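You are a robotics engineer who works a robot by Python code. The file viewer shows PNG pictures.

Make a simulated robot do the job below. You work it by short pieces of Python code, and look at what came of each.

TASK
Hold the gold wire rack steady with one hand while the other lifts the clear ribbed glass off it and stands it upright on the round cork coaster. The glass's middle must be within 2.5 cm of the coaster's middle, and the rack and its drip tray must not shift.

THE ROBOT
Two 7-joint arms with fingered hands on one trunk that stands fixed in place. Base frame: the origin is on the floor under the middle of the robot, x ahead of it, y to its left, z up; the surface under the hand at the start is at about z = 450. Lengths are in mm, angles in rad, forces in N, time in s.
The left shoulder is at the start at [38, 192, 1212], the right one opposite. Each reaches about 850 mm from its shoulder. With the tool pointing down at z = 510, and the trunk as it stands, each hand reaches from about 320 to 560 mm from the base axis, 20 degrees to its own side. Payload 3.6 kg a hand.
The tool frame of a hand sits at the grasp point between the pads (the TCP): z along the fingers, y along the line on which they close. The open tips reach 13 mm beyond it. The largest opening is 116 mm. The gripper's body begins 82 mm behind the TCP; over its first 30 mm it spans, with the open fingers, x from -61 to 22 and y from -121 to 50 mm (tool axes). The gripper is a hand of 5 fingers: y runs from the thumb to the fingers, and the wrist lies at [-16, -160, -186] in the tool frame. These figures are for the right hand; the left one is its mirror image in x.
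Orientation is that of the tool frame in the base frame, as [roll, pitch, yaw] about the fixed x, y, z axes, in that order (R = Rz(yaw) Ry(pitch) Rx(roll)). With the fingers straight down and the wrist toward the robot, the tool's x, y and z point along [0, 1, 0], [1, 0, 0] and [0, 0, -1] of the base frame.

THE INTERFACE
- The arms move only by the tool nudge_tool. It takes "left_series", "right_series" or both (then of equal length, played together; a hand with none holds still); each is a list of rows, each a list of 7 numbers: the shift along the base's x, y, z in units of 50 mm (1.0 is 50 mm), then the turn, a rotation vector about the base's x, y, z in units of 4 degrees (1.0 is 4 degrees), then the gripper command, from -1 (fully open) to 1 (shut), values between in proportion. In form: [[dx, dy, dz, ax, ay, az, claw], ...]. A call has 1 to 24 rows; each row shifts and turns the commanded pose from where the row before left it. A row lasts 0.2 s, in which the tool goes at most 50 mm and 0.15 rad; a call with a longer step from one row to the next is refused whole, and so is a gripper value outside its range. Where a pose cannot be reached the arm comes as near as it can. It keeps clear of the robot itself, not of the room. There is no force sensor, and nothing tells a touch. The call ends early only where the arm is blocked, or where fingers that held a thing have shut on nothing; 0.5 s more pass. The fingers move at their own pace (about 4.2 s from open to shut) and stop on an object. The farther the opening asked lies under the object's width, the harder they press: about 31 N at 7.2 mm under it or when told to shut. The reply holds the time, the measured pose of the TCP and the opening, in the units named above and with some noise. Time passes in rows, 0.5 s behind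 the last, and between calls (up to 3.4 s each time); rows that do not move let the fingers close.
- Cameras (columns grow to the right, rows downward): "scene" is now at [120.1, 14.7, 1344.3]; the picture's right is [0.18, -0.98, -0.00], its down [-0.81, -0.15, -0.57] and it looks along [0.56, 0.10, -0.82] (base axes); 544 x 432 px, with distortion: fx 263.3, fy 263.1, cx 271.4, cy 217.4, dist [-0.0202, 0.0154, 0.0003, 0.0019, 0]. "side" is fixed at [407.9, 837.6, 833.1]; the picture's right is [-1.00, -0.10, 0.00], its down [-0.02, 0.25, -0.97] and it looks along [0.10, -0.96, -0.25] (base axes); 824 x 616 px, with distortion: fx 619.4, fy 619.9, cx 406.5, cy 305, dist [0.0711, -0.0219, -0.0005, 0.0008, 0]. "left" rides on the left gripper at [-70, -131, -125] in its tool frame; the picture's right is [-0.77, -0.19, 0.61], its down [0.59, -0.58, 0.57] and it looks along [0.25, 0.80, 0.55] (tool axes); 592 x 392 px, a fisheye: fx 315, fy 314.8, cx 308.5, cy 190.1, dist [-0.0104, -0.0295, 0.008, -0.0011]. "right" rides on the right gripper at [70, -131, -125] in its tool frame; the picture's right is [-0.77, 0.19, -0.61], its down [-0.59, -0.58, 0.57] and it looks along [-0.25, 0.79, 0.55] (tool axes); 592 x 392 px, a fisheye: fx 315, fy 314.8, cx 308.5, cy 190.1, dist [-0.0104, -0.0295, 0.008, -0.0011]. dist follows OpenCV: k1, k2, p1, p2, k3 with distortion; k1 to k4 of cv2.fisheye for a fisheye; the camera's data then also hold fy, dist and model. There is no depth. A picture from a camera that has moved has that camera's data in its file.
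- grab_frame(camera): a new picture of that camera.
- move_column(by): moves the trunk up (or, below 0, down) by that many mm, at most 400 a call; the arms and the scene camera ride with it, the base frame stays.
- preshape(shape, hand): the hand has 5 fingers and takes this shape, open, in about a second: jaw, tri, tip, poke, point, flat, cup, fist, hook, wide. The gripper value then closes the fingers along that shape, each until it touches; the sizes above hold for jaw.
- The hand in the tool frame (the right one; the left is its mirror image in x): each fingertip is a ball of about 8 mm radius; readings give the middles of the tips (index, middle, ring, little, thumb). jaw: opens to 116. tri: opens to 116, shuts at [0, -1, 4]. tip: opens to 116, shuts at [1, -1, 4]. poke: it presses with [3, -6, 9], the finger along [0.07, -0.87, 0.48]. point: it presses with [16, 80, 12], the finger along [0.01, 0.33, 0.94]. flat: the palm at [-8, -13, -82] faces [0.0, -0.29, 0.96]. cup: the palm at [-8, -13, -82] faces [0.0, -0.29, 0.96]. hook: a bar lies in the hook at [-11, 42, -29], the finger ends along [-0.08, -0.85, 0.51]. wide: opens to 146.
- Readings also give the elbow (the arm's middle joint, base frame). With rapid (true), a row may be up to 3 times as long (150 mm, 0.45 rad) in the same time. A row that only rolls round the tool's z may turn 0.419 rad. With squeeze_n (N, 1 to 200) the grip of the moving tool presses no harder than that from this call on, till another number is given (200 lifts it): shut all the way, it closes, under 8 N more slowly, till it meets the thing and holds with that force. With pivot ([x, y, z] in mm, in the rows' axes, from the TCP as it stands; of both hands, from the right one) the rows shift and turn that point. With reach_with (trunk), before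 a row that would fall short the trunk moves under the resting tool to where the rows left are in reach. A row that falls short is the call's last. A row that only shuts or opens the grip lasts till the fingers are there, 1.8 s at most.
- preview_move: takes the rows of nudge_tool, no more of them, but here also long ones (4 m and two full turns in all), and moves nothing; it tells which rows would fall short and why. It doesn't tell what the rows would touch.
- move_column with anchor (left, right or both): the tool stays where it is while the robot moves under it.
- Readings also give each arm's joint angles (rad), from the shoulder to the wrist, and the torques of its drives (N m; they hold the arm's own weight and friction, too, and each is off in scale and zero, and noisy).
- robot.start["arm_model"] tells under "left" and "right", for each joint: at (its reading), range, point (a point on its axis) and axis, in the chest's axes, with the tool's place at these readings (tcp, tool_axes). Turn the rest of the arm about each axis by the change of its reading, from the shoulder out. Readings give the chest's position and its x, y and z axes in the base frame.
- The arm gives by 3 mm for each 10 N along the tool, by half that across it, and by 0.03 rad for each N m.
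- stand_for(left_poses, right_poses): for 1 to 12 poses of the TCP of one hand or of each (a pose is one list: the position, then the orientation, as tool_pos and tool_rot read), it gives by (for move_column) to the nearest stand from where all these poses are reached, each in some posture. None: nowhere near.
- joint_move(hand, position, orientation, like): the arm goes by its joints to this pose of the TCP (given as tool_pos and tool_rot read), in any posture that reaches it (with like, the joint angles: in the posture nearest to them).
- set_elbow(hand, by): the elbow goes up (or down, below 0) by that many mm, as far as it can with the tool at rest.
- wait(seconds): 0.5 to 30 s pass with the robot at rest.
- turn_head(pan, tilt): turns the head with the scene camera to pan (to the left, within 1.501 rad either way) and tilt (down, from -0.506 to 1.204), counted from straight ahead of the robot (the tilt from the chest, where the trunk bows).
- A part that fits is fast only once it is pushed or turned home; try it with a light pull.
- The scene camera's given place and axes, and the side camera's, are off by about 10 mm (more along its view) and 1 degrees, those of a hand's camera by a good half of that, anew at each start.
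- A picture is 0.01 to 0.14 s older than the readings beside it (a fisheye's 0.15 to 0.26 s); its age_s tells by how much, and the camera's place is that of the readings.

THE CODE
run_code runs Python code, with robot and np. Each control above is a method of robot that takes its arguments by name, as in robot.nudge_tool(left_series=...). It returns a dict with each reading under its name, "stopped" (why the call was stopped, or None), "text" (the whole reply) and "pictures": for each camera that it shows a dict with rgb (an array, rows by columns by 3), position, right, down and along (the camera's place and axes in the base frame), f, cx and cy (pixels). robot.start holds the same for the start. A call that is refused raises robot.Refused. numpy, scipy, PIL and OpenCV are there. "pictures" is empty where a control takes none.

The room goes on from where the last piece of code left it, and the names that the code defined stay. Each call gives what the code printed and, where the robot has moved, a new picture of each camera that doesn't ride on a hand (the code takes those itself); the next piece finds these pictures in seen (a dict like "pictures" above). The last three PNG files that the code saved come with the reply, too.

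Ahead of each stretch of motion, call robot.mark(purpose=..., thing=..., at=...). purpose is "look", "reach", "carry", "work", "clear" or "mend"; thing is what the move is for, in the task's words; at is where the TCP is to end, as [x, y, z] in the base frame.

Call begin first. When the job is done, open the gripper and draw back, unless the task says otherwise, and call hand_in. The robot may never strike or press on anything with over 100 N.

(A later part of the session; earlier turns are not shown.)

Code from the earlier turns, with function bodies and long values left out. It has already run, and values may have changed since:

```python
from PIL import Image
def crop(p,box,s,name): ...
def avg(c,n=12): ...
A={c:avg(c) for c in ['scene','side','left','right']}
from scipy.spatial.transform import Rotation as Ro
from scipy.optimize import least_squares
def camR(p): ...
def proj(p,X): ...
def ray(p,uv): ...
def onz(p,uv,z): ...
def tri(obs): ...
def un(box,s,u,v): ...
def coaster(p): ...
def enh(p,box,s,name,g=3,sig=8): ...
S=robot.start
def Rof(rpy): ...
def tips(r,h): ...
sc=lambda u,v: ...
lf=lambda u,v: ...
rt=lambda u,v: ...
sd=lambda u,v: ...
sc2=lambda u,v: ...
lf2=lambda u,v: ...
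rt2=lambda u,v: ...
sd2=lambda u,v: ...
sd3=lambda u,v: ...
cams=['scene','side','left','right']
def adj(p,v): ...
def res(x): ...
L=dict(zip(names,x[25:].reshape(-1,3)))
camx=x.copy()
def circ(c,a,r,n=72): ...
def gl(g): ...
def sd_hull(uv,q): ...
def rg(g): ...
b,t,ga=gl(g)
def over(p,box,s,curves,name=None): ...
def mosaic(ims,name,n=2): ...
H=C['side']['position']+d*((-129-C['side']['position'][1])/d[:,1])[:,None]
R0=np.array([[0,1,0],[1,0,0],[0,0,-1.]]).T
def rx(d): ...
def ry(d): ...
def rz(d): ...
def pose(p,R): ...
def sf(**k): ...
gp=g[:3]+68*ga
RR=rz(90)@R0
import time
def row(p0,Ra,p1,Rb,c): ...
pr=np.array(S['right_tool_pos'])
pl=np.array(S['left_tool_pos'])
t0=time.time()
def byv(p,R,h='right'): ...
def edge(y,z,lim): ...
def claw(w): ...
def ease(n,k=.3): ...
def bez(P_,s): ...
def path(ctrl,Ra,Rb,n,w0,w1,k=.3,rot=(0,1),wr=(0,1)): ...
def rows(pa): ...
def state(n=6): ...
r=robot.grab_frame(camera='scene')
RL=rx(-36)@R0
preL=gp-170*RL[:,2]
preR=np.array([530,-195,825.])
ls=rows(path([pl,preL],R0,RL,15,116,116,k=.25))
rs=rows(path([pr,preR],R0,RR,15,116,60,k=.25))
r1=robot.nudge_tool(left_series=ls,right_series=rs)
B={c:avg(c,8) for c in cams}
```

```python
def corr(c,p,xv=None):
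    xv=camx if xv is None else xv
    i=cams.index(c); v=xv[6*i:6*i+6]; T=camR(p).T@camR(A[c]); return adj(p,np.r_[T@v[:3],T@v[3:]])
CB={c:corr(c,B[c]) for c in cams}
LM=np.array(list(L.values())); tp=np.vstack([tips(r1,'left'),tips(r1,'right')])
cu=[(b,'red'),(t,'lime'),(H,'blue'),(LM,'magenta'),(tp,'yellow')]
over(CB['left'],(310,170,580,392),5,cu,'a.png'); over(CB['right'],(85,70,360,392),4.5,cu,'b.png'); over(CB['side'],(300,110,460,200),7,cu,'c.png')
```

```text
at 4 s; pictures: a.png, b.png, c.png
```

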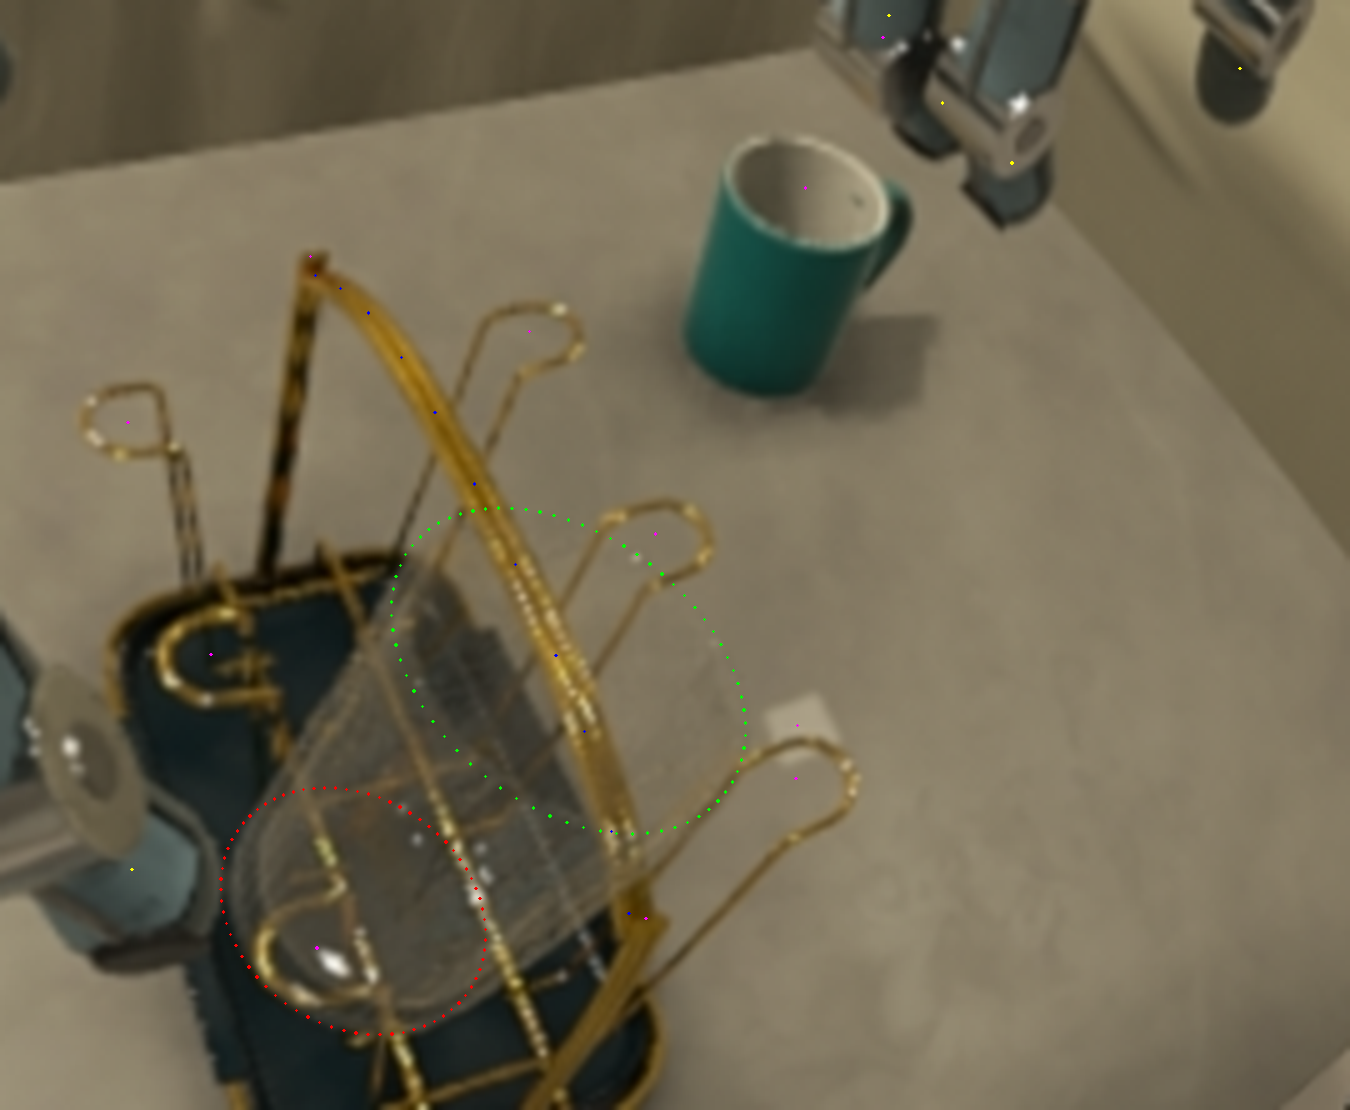

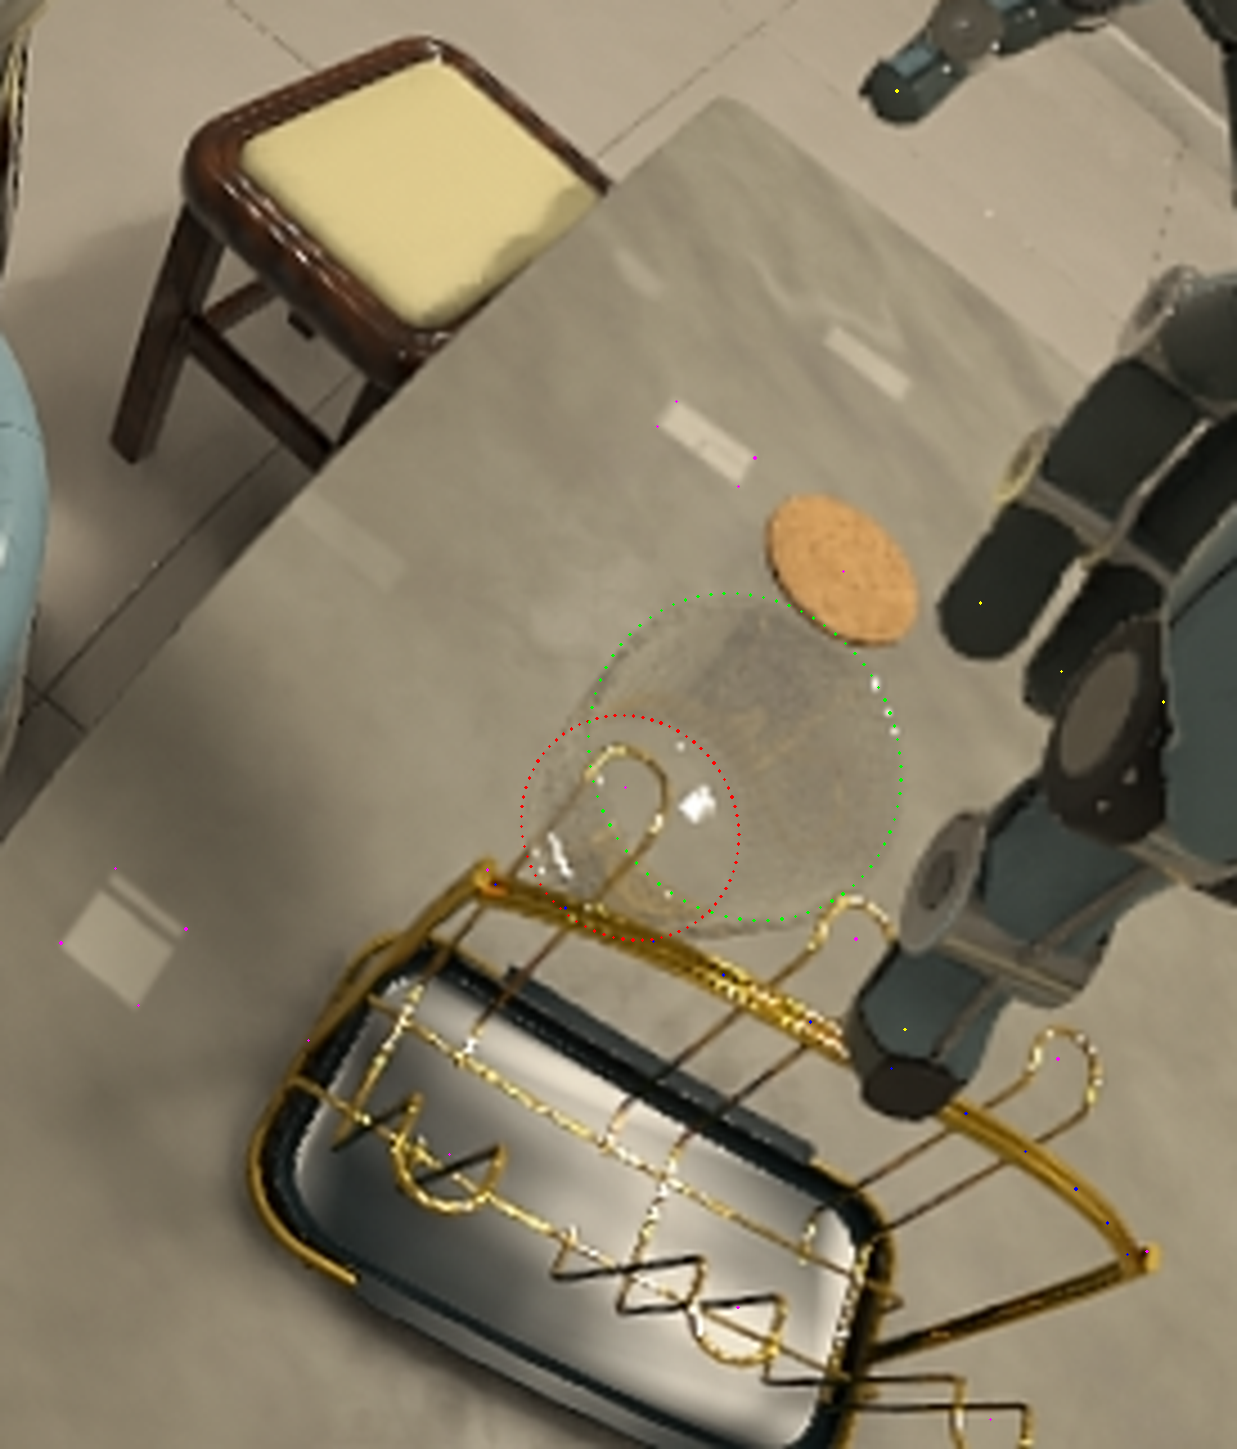

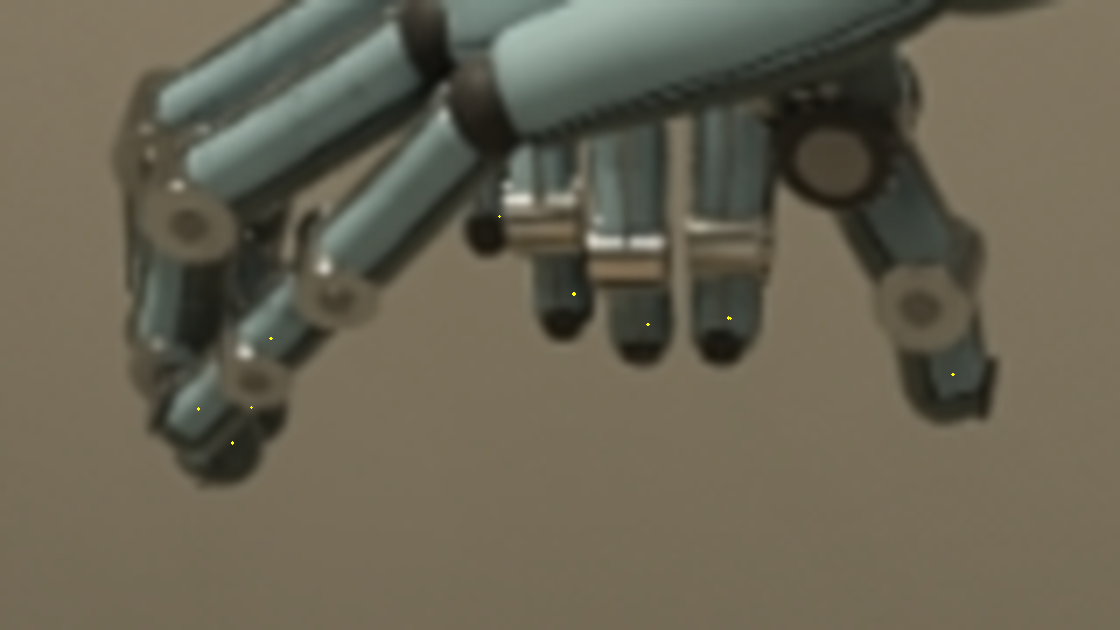

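```python
r2=robot.move_column(by=-340,anchor='both'); print(r2['stopped'],r2['text'])
```

```text
None time_s: 7.4
left_tool_pos: [527.5, 2.5, 815.3]
left_tool_rot: [3.136, 0.631, 1.564]
left_grip_width: 115.9
left_shape: jaw
left_fingertips: [[-9.6, 65.6, 4.8], [10.8, 66.0, 5.4], [28.2, 65.7, 0.0], [44.1, 66.0, -20.1], [0.2, -67.4, 3.8]]
left_joint angles: [0.646, 0.223, -0.182, 2.449, 0.311, -1.686, 0.942]
left_joint torques: [10.32, 1.56, 2.98, 6.39, -0.29, 1.37, -0.07]
left_elbow: [253.7, 231.9, 713.4]
left hand out of reach, approached as far as the arm can: row 1
right_tool_pos: [532.3, -194.2, 825.0]
right_tool_rot: [3.139, 0.003, 3.139]
right_grip_width: 60.9
right_shape: jaw
right_fingertips: [[8.3, 37.7, 3.9], [-9.9, 38.0, 5.4], [-26.4, 39.5, -1.0], [-42.9, 41.8, -17.5], [-0.4, -39.4, 4.7]]
right_joint angles: [0.901, 1.096, -0.157, 1.627, 1.948, -1.592, -0.977]
right_joint torques: [11.66, 11.02, 8.37, 1.96, 0.86, 1.1, 0.04]
right_elbow: [291.0, -433.5, 894.7]
trunk travel left (down, up): [-190.0, 573.0]
chest position: [87.4, -0.3, 997.6]
chest axes: [[0.9579, 0.0, -0.287], [0.0, 1.0, 0.0002], [0.287, -0.0002, 0.9579]]
head pan, tilt: [0.185, 0.962]
at 7 s; pictures: scene, side
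```

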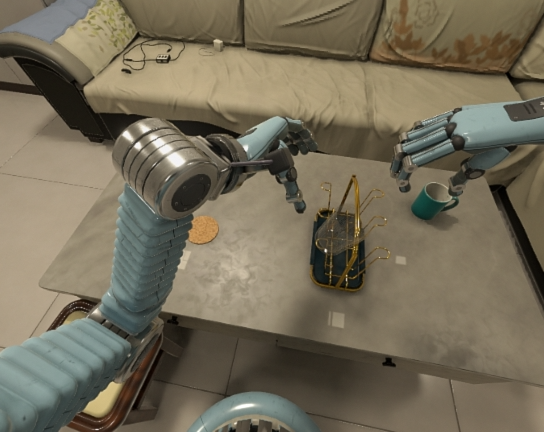

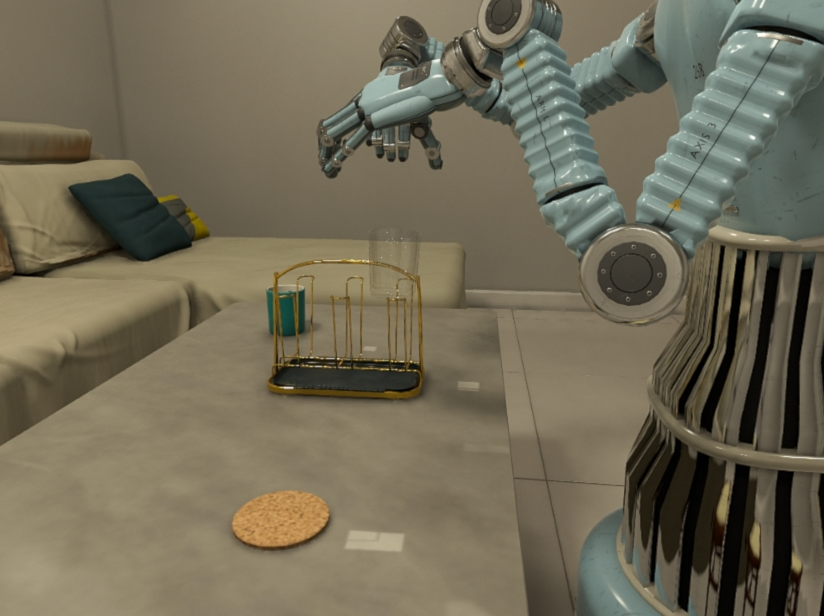

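```python
def cur(r,h): return np.array(r[h+'_tool_pos'],float),Rof(r[h+'_tool_rot'])
pR,Rr=cur(r2,'right'); pL,Rl=cur(r2,'left')
for xx in [630,645,660,675]:
    print(xx,robot.preview_move(right_series=[row(pR,Rr,[xx,-129,720],RR,0),row([xx,-129,720],RR,[xx,-129,652],RR,0)])['text'].split('\n')[0])
R2=rz(25)@rx(-55)@R0
print(robot.preview_move(left_series=[row(pL,Rl,gp,RL,-1),row(gp,RL,gp+[0,30,50],RL,-1),row(gp+[0,30,50],RL,[598,275,600],R2,-1),row([598,275,600],R2,[598,275,520],R2,-1)])['text'])
AM=S['arm_model']
def fk(h,q,cp,cR):
    m=AM[h]; Rm=np.eye(3); tt=np.zeros(3); J=[]
    for i in range(7):
        p=np.array(m['point'][i]); J.append(Rm@p+tt); Ri=Ro.from_rotvec(np.array(m['axis'][i])*(q[i]-m['at'][i])).as_matrix()
        tt=Rm@(p-Ri@p)+tt; Rm=Rm@Ri
    return cp+cR@(Rm@np.array(m['tcp'])+tt), cR@Rm@np.array(m['tool_axes']).T, cp+np.array(J)@cR.T
def chest(r): return np.array(r['chest position']),np.array(r['chest axes']).T
def ik(h,p,R,q0,cp,cR):
    def f(q):
        a,Rm,_=fk(h,q,cp,cR); return np.r_[a-p,300*Ro.from_matrix(Rm@R.T).as_rotvec(),1*(q-q0)]
    rg_=np.array(AM[h]['range']); s=least_squares(f,np.clip(q0,rg_[:,0]+1e-3,rg_[:,1]-1e-3),bounds=(rg_[:,0],rg_[:,1])); return s.x,np.linalg.norm(s.fun[:6]),fk(h,s.x,cp,cR)[2][3]
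cp,cR=chest(r2)
for h in ['left','right']: print(fk(h,r2[h+'_joint angles'],cp,cR)[0],fk(h,r2[h+'_joint angles'],cp,cR)[2][[1,3,5]])
for dz in [0,40,60,80]:
    cp2=cp+[.28*dz,0,-dz]; cR2=ry(np.degrees(.001*dz))@cR
    print(dz,'R',ik('right',np.array([650,-129,652]),RR,np.array(r2['right_joint angles']),cp2,cR2))
    q=np.array(r2['left_joint angles'])
    for p_,R_ in [(pL-[0,0,dz],Rl),(gp,RL),(gp+[0,30,45],RL),(np.array([598,275,522]),R2)]:
        o=ik('left',p_,R_,q,cp2,cR2); q=o[0]; print('   L',o)
```

```text
630 every row is in reach
645 every row is in reach
660 every row is in reach
675 every row is in reach
every row is in reach
left fingertips at the last pose, as now bent (base frame): [[662.0, 295.0, 525.0], [657.0, 305.0, 509.0], [651.0, 318.0, 497.0], [640.0, 341.0, 496.0], [539.0, 244.0, 519.0]]
[527.89   2.57 816.82] [[119.13 191.2  992.34]
 [254.42 231.4  712.52]
 [367.85 126.14 957.26]]
[ 531.81 -194.15  825.23] [[ 123.6  -190.65  994.43]
 [ 294.25 -434.49  896.44]
 [ 547.57 -354.52 1011.44]]
0 R (array([ 1.15,  0.66, -0.45,  0.85,  1.68, -1.46, -1.46]), np.float64(0.0158563955493768), array([ 378.36, -312.95,  856.67]))
   L (array([ 0.64,  0.22, -0.19,  2.45,  0.31, -1.68,  0.94]), np.float64(9.08688575268603e-05), array([252.38, 231.79, 711.61]))
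   L (array([ 0.43,  0.1 , -0.55,  2.1 , -0.07, -1.18,  1.01]), np.float64(0.0060243547894299615), array([177.58, 197.71, 684.35]))
   L (array([ 0.48,  0.15, -0.46,  2.24,  0.03, -1.34,  0.98]), np.float64(0.001763652821957932), array([196.16, 210.36, 689.13]))
   L (array([ 0.21,  0.72, -0.3 ,  1.43,  0.41, -0.  ,  1.37]), np.float64(0.017363798806235543), array([128.16, 386.92, 746.3 ]))
40 R (array([ 1.16,  0.75, -0.41,  1.04,  1.7 , -1.48, -1.32]), np.float64(0.009704303425774927), array([ 380.9 , -334.25,  820.32]))
   L (array([ 0.66,  0.22, -0.19,  2.49,  0.3 , -1.7 ,  0.95]), np.float64(0.0003122674766803124), array([259.  , 230.64, 668.12]))
   L (array([ 0.52,  0.11, -0.55,  2.22, -0.07, -1.34,  1.03]), np.float64(0.005210487086050507), array([205.99, 193.67, 647.05]))
   L (array([ 0.59,  0.13, -0.45,  2.34,  0.03, -1.51,  1.  ]), np.float64(0.001915565107124131), array([230.02, 200.75, 654.25]))
   L (array([ 0.16,  0.74, -0.19,  1.62,  0.51, -0.13,  1.28]), np.float64(0.017625719281545875), array([115.05, 396.53, 712.86]))
60 R (array([ 1.17,  0.78, -0.39,  1.11,  1.71, -1.5 , -1.26]), np.float64(0.00801566214749053), array([ 383.84, -342.48,  803.91]))
   L (array([ 0.67,  0.22, -0.19,  2.51,  0.29, -1.72,  0.95]), np.float64(0.0004928932294165735), array([262.34, 229.98, 646.41]))
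   L (array([ 0.58,  0.1 , -0.54,  2.27, -0.07, -1.43,  1.04]), np.float64(0.004828993675252601), array([222.36, 189.66, 629.37]))
   L (array([ 0.66,  0.12, -0.43,  2.38,  0.04, -1.6 ,  1.01]), np.float64(0.0020167384090853248), array([249.12, 193.68, 638.33]))
   L (array([ 0.13,  0.74, -0.12,  1.71,  0.57, -0.2 ,  1.2 ]), np.float64(0.018574681629252285), array([109.03, 397.34, 693.71]))
80 R (array([ 1.19,  0.81, -0.37,  1.18,  1.73, -1.52, -1.2 ]), np.float64(0.006781120117750485), array([ 387.61, -349.55,  788.34]))
   L (array([ 0.65, -0.19, -0.01,  2.51,  0.1 , -1.81,  0.51]), np.float64(3.8288343522252597), array([233.25, 110.76, 621.29]))
   L (array([ 0.47, -0.24, -0.39,  2.3 , -0.17, -1.46,  0.65]), np.float64(0.005535330292964614), array([174.73,  93.61, 613.93]))
   L (array([ 0.6 , -0.25, -0.28,  2.41, -0.12, -1.67,  0.61]), np.float64(0.0025578506207816266), array([210.95,  87.85, 622.4 ]))
   L (array([ 0.31,  0.01,  0.63,  1.8 ,  0.93, -0.91,  0.11]), np.float64(0.016138493340177154), array([135.63, 207.3 , 596.2 ]))
at 7 s; pictures: scene, side
```

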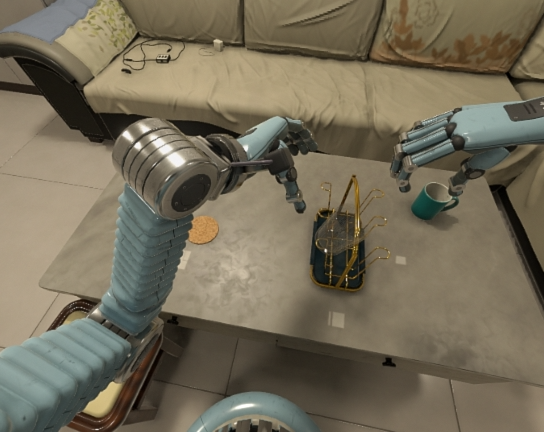

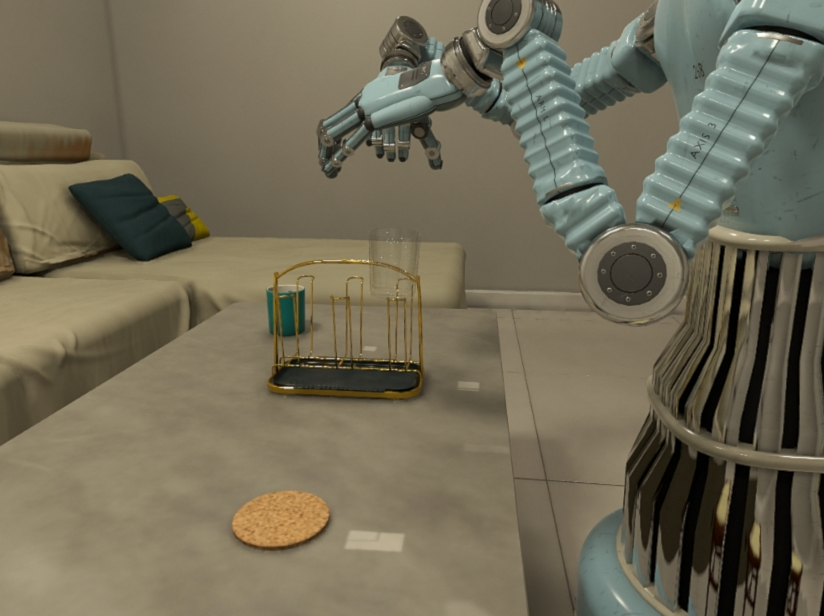

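```python
robot.mark(purpose='reach',thing='gold wire rack',at=[655,-129,656])
rs=rows(path([pR,[655,-129,800],[655,-129,684]],Rr,RR,9,60,40,k=.35))
r3=robot.nudge_tool(right_series=rs); print(r3['stopped'],r3['text'])
D={c:avg(c,8) for c in cams}; CD={c:corr(c,D[c]) for c in cams}
tp=np.vstack([tips(r3,'left'),tips(r3,'right')])
cu=[(b,'red'),(t,'lime'),(H,'blue'),(LM,'magenta'),(tp,'yellow')]
over(CD['left'],(310,150,520,392),5,cu,'a.png'); over(CD['right'],(20,20,460,392),3,cu,'b.png'); over(CD['side'],(260,190,440,320),7,cu,'c.png')
```

```text
rows 9 max step 37.25537155769727 0.0008084741422753634
None time_s: 9.7
left_tool_pos: [527.9, 2.3, 815.0]
left_tool_rot: [3.139, 0.631, 1.565]
left_grip_width: 115.9
left_shape: jaw
left_fingertips: [[-9.6, 65.6, 4.8], [10.8, 66.0, 5.4], [28.2, 65.7, 0.0], [44.1, 66.0, -20.1], [0.2, -67.4, 3.8]]
left_joint angles: [0.648, 0.223, -0.182, 2.447, 0.311, -1.686, 0.941]
left_joint torques: [10.59, 1.14, 3.21, 6.56, -0.3, 1.31, -0.04]
left_elbow: [253.7, 232.3, 710.7]
right_tool_pos: [653.2, -131.6, 683.4]
right_tool_rot: [-3.136, -0.004, -3.139]
right_grip_width: 41.6
right_shape: jaw
right_fingertips: [[7.8, 27.2, 4.4], [-10.4, 27.4, 5.4], [-27.0, 29.5, -1.5], [-42.4, 31.7, -16.4], [-0.5, -28.8, 5.6]]
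right_joint angles: [1.185, 0.688, -0.422, 0.883, 1.676, -1.503, -1.401]
right_joint torques: [15.52, 9.09, 6.49, 5.62, 1.02, 0.34, 0.1]
right_elbow: [382.5, -318.2, 865.3]
right joints allow a turn about the tool's z of: [2.443, -0.175]
trunk travel left (down, up): [-190.0, 573.0]
chest position: [87.3, -0.2, 997.6]
chest axes: [[0.958, -0.0001, -0.2869], [0.0001, 1.0, 0.0001], [0.2869, -0.0001, 0.958]]
head pan, tilt: [0.185, 0.962]
at 10 s; pictures: scene, side, a.png, b.png, c.png
```

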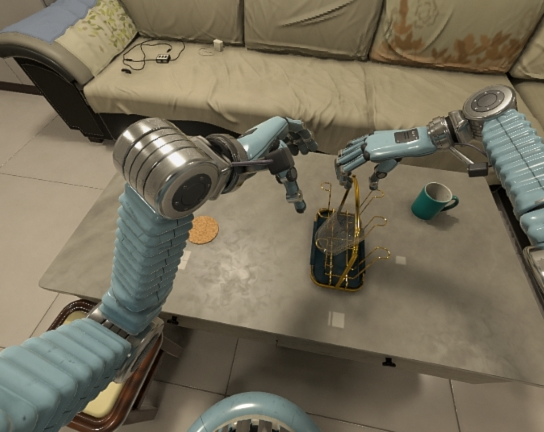

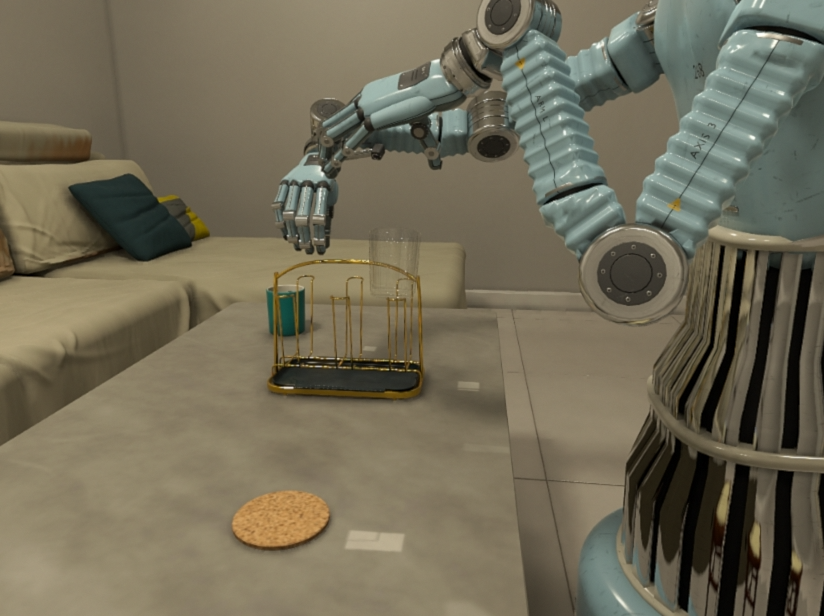

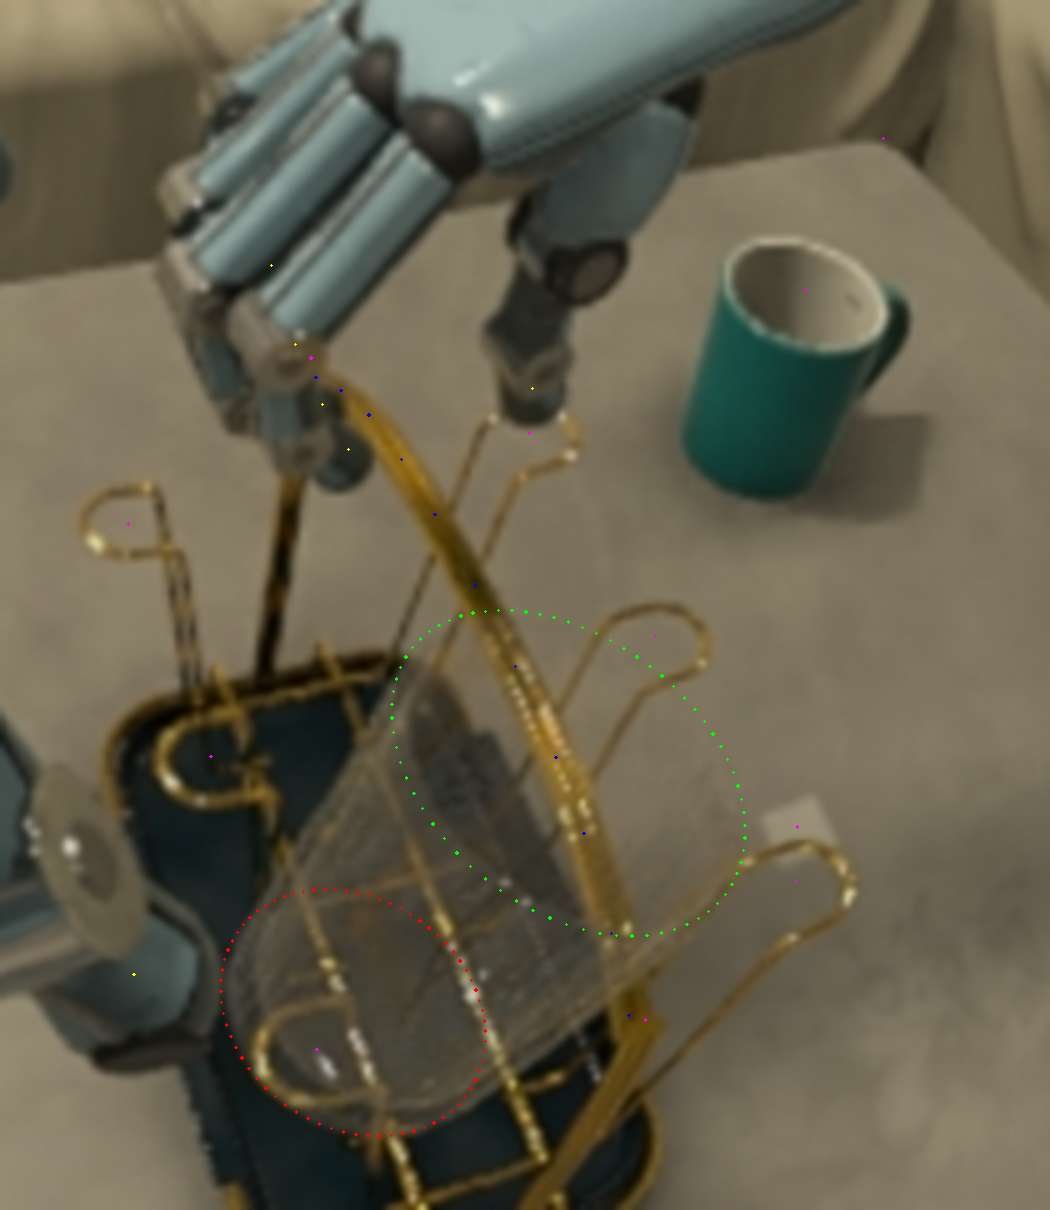

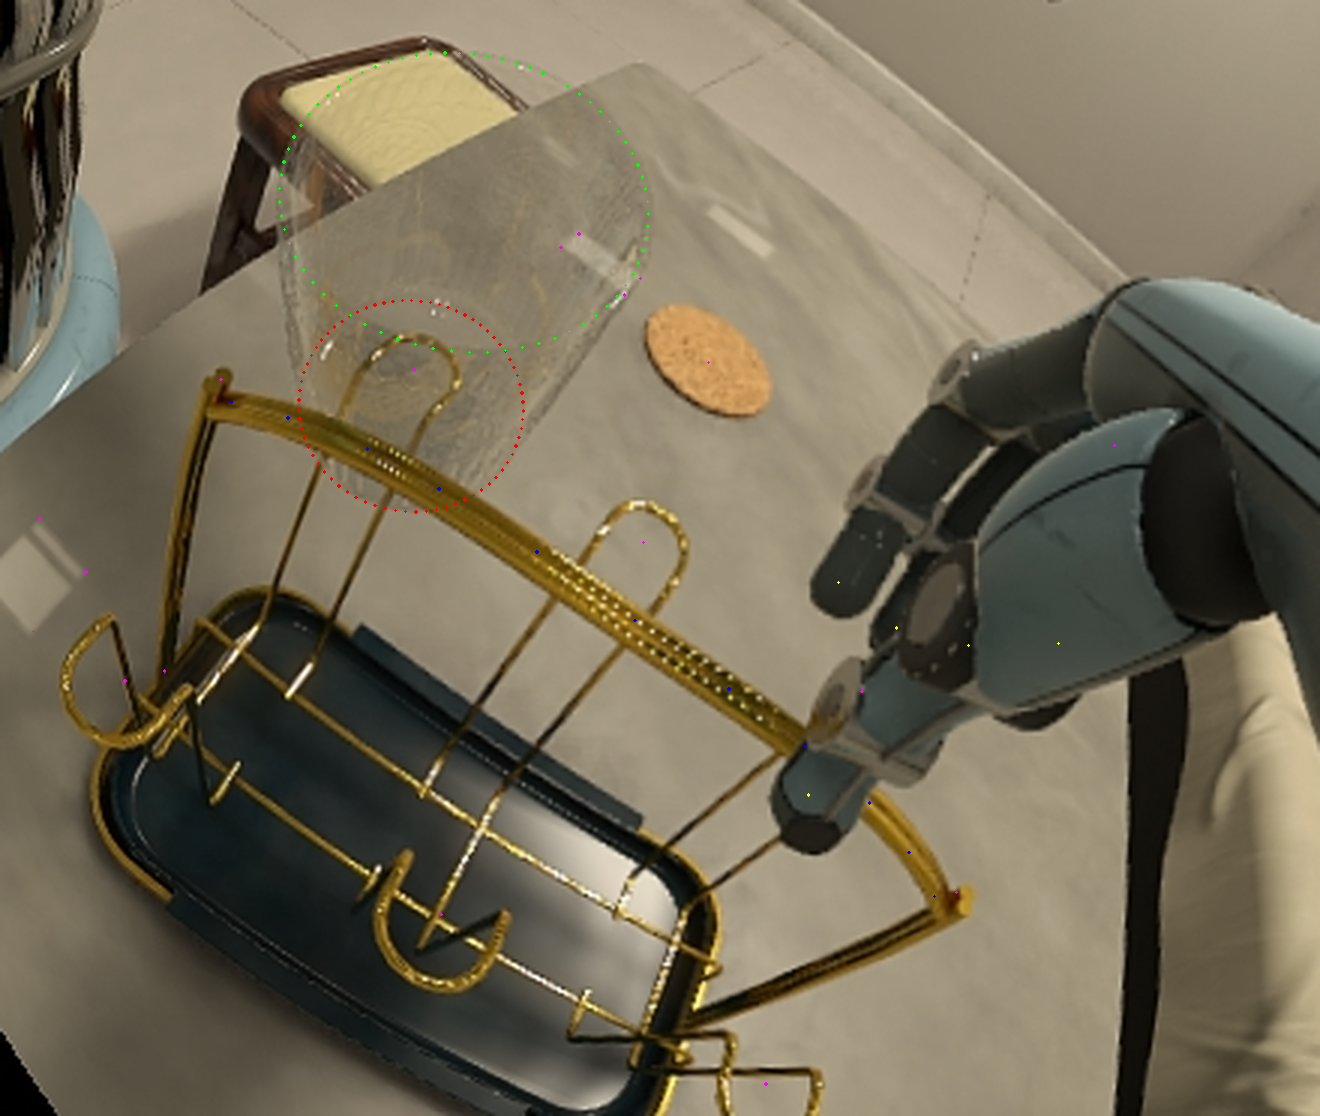

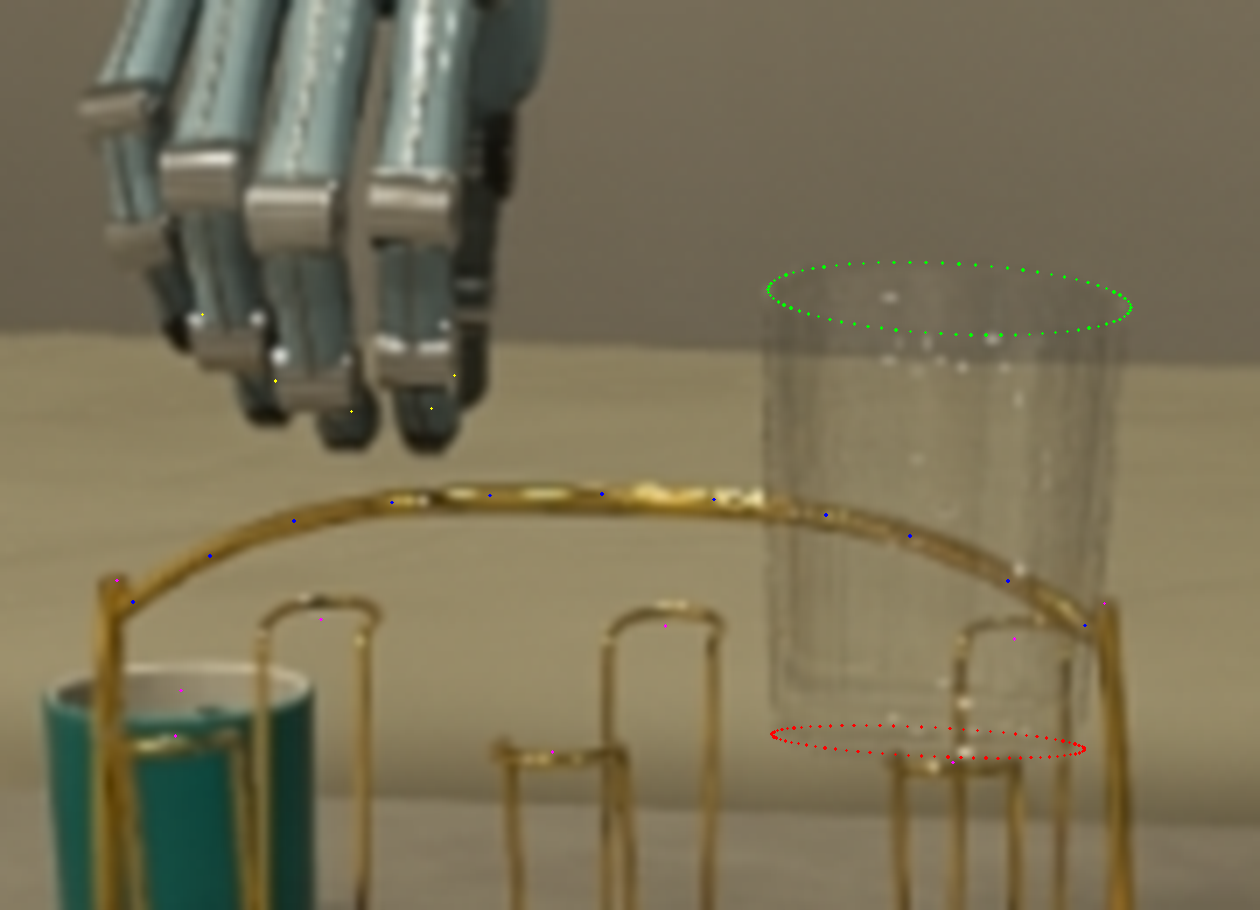

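```python
ps=np.array([robot.grab_frame(camera='right')['pictures']['right']['position'] for i in range(8)]); print(ps.mean(0),ps.std(0))
pR,Rr=cur(r3,'right'); print(pR+Rr@[70,-131,-125])
rs=rows(path([pR,[654.5,-128.8,656.3]],RR,RR,4,40,24,k=.4))
r4=robot.nudge_tool(right_series=rs,squeeze_n=12); print(r4['stopped'],r4['text'])
E={c:avg(c,6) for c in cams}; CE={c:corr(c,E[c]) for c in cams}
tp=np.vstack([tips(r4,'left'),tips(r4,'right')]); print(tp[5:])
cu=[(b,'red'),(t,'lime'),(H,'blue'),(LM,'magenta'),(tp,'yellow')]
over(CE['left'],(340,200,450,300),9,cu,'a.png'); over(CE['right'],(220,170,380,310),7,cu,'b.png'); over(CE['scene'],(325,160,395,220),14,cu,'c.png')
```

```text
[ 585.5 -261.9  809.9] [0. 0. 0.]
[ 584.04 -262.08  809.41]
rows 4 max step 10.228223819412651 0.0
None time_s: 10.9
left_tool_pos: [528.0, 2.5, 814.9]
left_tool_rot: [3.139, 0.631, 1.565]
left_grip_width: 115.9
left_shape: jaw
left_fingertips: [[-9.6, 65.6, 4.8], [10.8, 66.0, 5.4], [28.2, 65.7, 0.0], [44.1, 66.0, -20.1], [0.2, -67.4, 3.8]]
left_joint angles: [0.648, 0.223, -0.182, 2.447, 0.311, -1.686, 0.941]
left_joint torques: [10.73, 0.81, 3.24, 6.62, -0.25, 1.34, -0.06]
left_elbow: [253.7, 232.3, 710.7]
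right_tool_pos: [657.3, -127.1, 654.1]
right_tool_rot: [-3.136, -0.004, -3.139]
right_grip_width: 23.4
right_shape: jaw
right_fingertips: [[7.9, 18.8, 4.9], [-10.0, 18.5, 3.8], [-27.1, 21.3, -0.4], [-43.8, 23.4, -16.7], [-0.3, -19.1, 3.4]]
right_joint angles: [1.187, 0.641, -0.431, 0.787, 1.656, -1.477, -1.478]
right_joint torques: [16.05, 8.85, 5.87, 5.67, 0.98, 0.18, 0.12]
right_elbow: [385.4, -302.9, 863.7]
right joints allow a turn about the tool's z of: [2.269, 0.0]
trunk travel left (down, up): [-190.0, 573.0]
chest position: [87.4, -0.1, 997.5]
chest axes: [[0.9579, 0.0, -0.287], [0.0, 1.0, 0.0], [0.287, 0.0, 0.9579]]
head pan, tilt: [0.185, 0.962]
[[ 649.33 -108.35  649.13]
 [ 667.24 -108.6   650.16]
 [ 684.35 -105.73  654.27]
 [ 701.1  -103.49  670.49]
 [ 657.64 -146.22  650.81]]
at 11 s; pictures: scene, side, a.png, b.png, c.png
```

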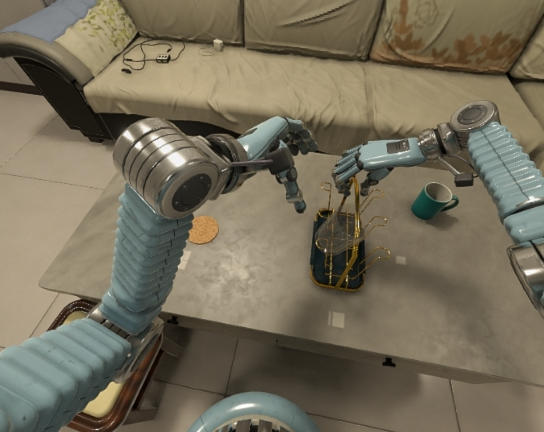

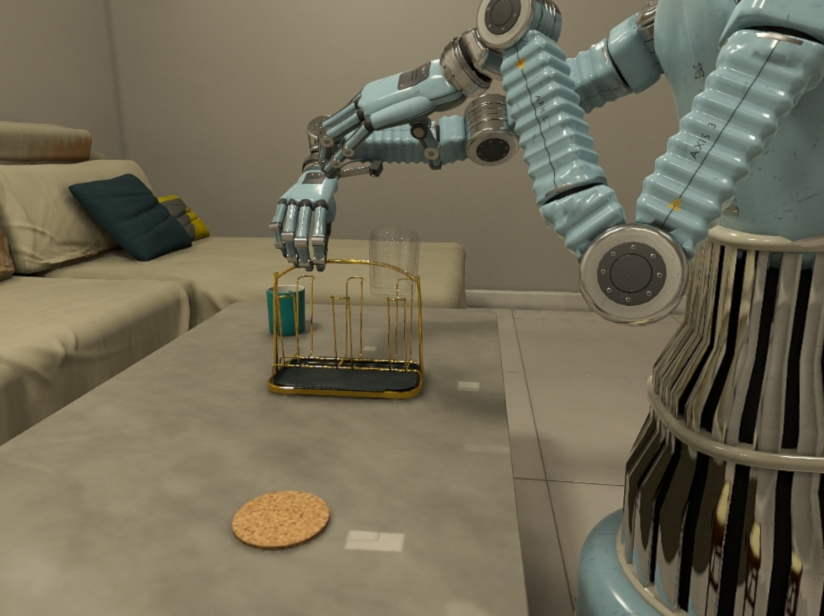

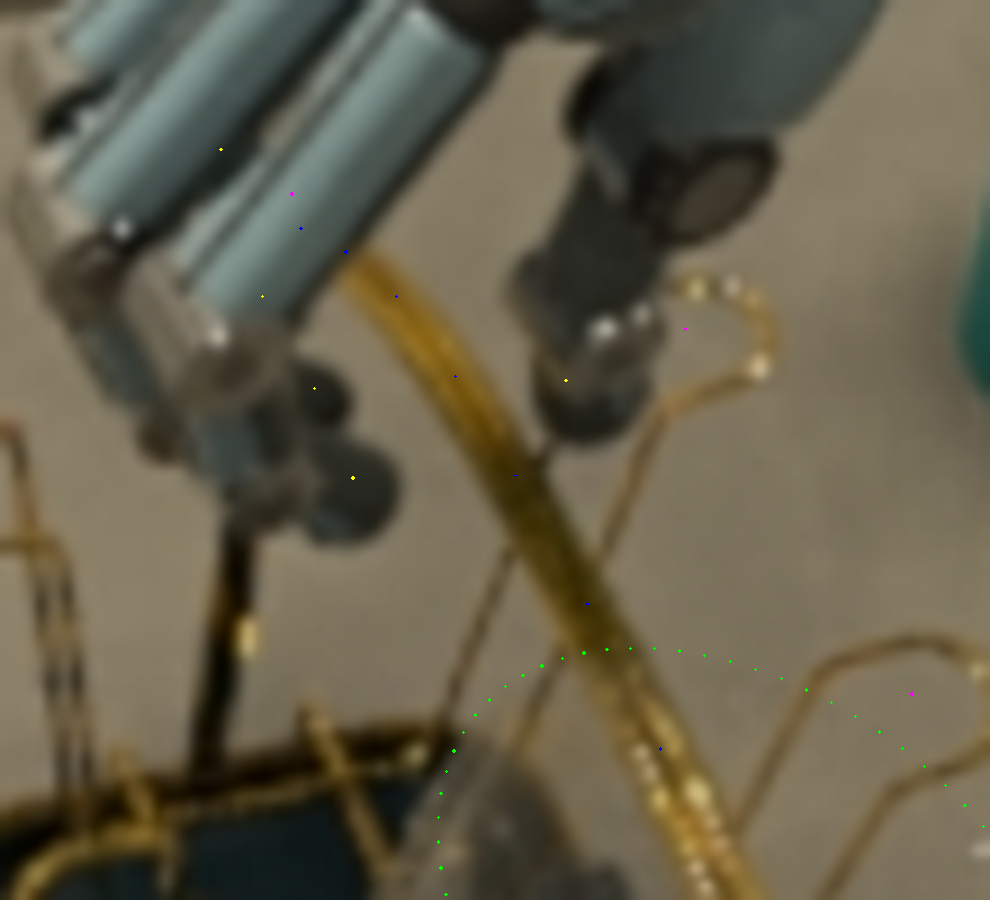

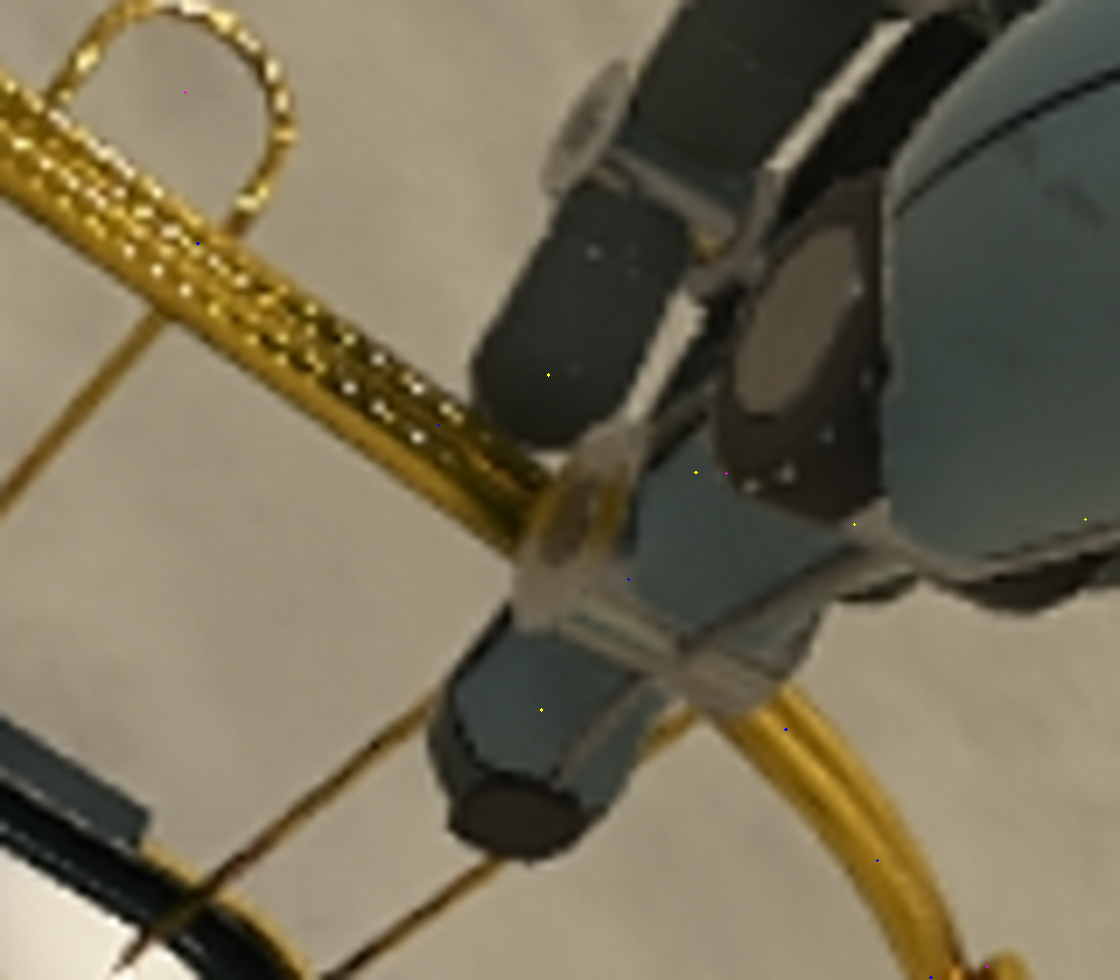

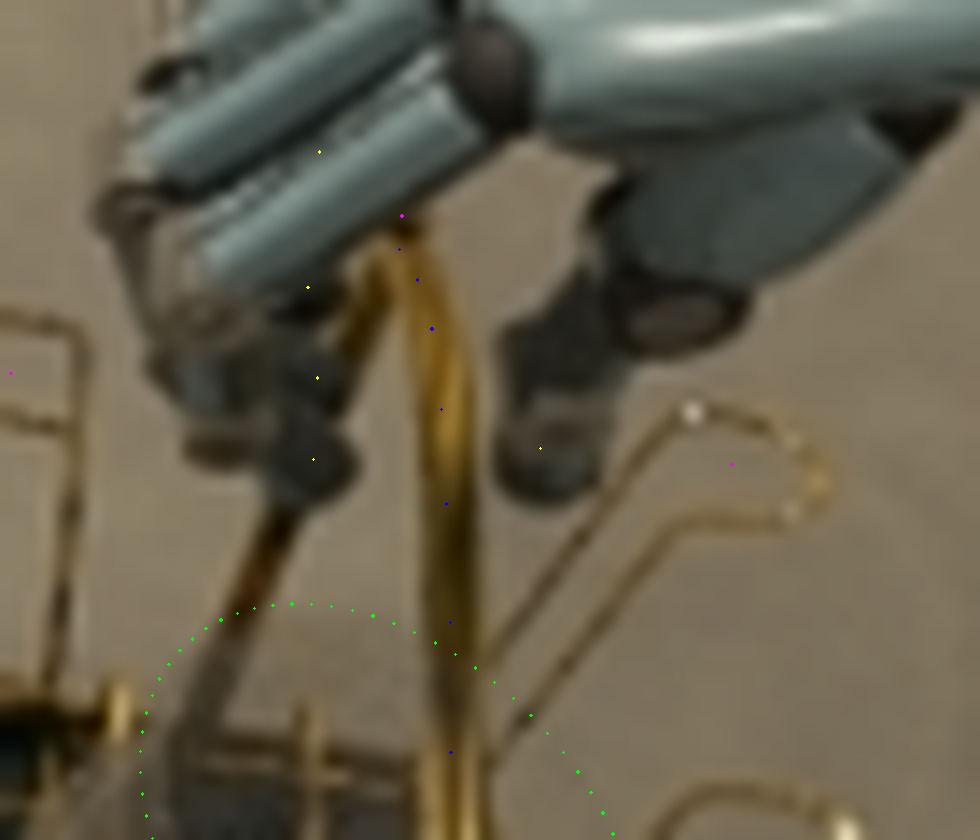

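```python
rs=[[0,-2/50,2/50,0,0,0,claw(20)],[0,0,0,0,0,0,claw(16)],[0,0,0,0,0,0,1]]
r5=robot.nudge_tool(right_series=rs,squeeze_n=12); print(r5['stopped'],r5['text'])
E={c:avg(c,6) for c in cams}; CE={c:corr(c,E[c]) for c in cams}
tp=np.vstack([tips(r5,'left'),tips(r5,'right')]); print(tp[5:])
cu=[(b,'red'),(t,'lime'),(H,'blue'),(LM,'magenta'),(tp,'yellow')]
over(CE['left'],(310,190,500,392),6,cu,'a.png'); over(CE['right'],(20,0,460,392),3,cu,'b.png'); over(CE['side'],(255,205,445,405),6,cu,'c.png')
```

```text
None time_s: 13.1
left_tool_pos: [527.8, 2.4, 814.9]
left_tool_rot: [3.139, 0.631, 1.565]
left_grip_width: 115.9
left_shape: jaw
left_fingertips: [[-9.6, 65.6, 4.8], [10.8, 66.0, 5.4], [28.2, 65.7, 0.0], [44.1, 66.0, -20.1], [0.2, -67.4, 3.8]]
left_joint angles: [0.646, 0.223, -0.182, 2.445, 0.311, -1.684, 0.941]
left_joint torques: [11.01, 0.5, 3.19, 6.66, -0.32, 1.29, -0.05]
left_elbow: [253.0, 234.0, 710.0]
right_tool_pos: [655.2, -128.9, 658.9]
right_tool_rot: [-3.136, -0.004, -3.139]
right_grip_width: 13.1
right_shape: jaw
right_fingertips: [[9.0, 9.0, 5.5], [-10.5, 9.7, 5.8], [-26.9, 6.0, -0.8], [-44.6, 7.6, -17.6], [-0.1, -11.2, 2.7]]
right_joint angles: [1.183, 0.649, -0.428, 0.803, 1.658, -1.48, -1.47]
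right_joint torques: [15.28, 8.69, 5.62, 4.82, 0.82, 0.24, 0.06]
right_elbow: [382.4, -306.1, 861.0]
right joints allow a turn about the tool's z of: [2.443, 0.0]
trunk travel left (down, up): [-190.0, 573.0]
chest position: [87.2, -0.1, 997.6]
chest axes: [[0.958, 0.0002, -0.2867], [-0.0002, 1.0, 0.0001], [0.2867, 0.0, 0.958]]
head pan, tilt: [0.185, 0.962]
[[ 646.15 -119.95  653.39]
 [ 665.65 -119.21  653.  ]
 [ 682.09 -122.83  659.56]
 [ 699.85 -121.09  676.28]
 [ 655.32 -140.11  656.26]]
at 13 s; pictures: scene, side, a.png, b.png, c.png
```

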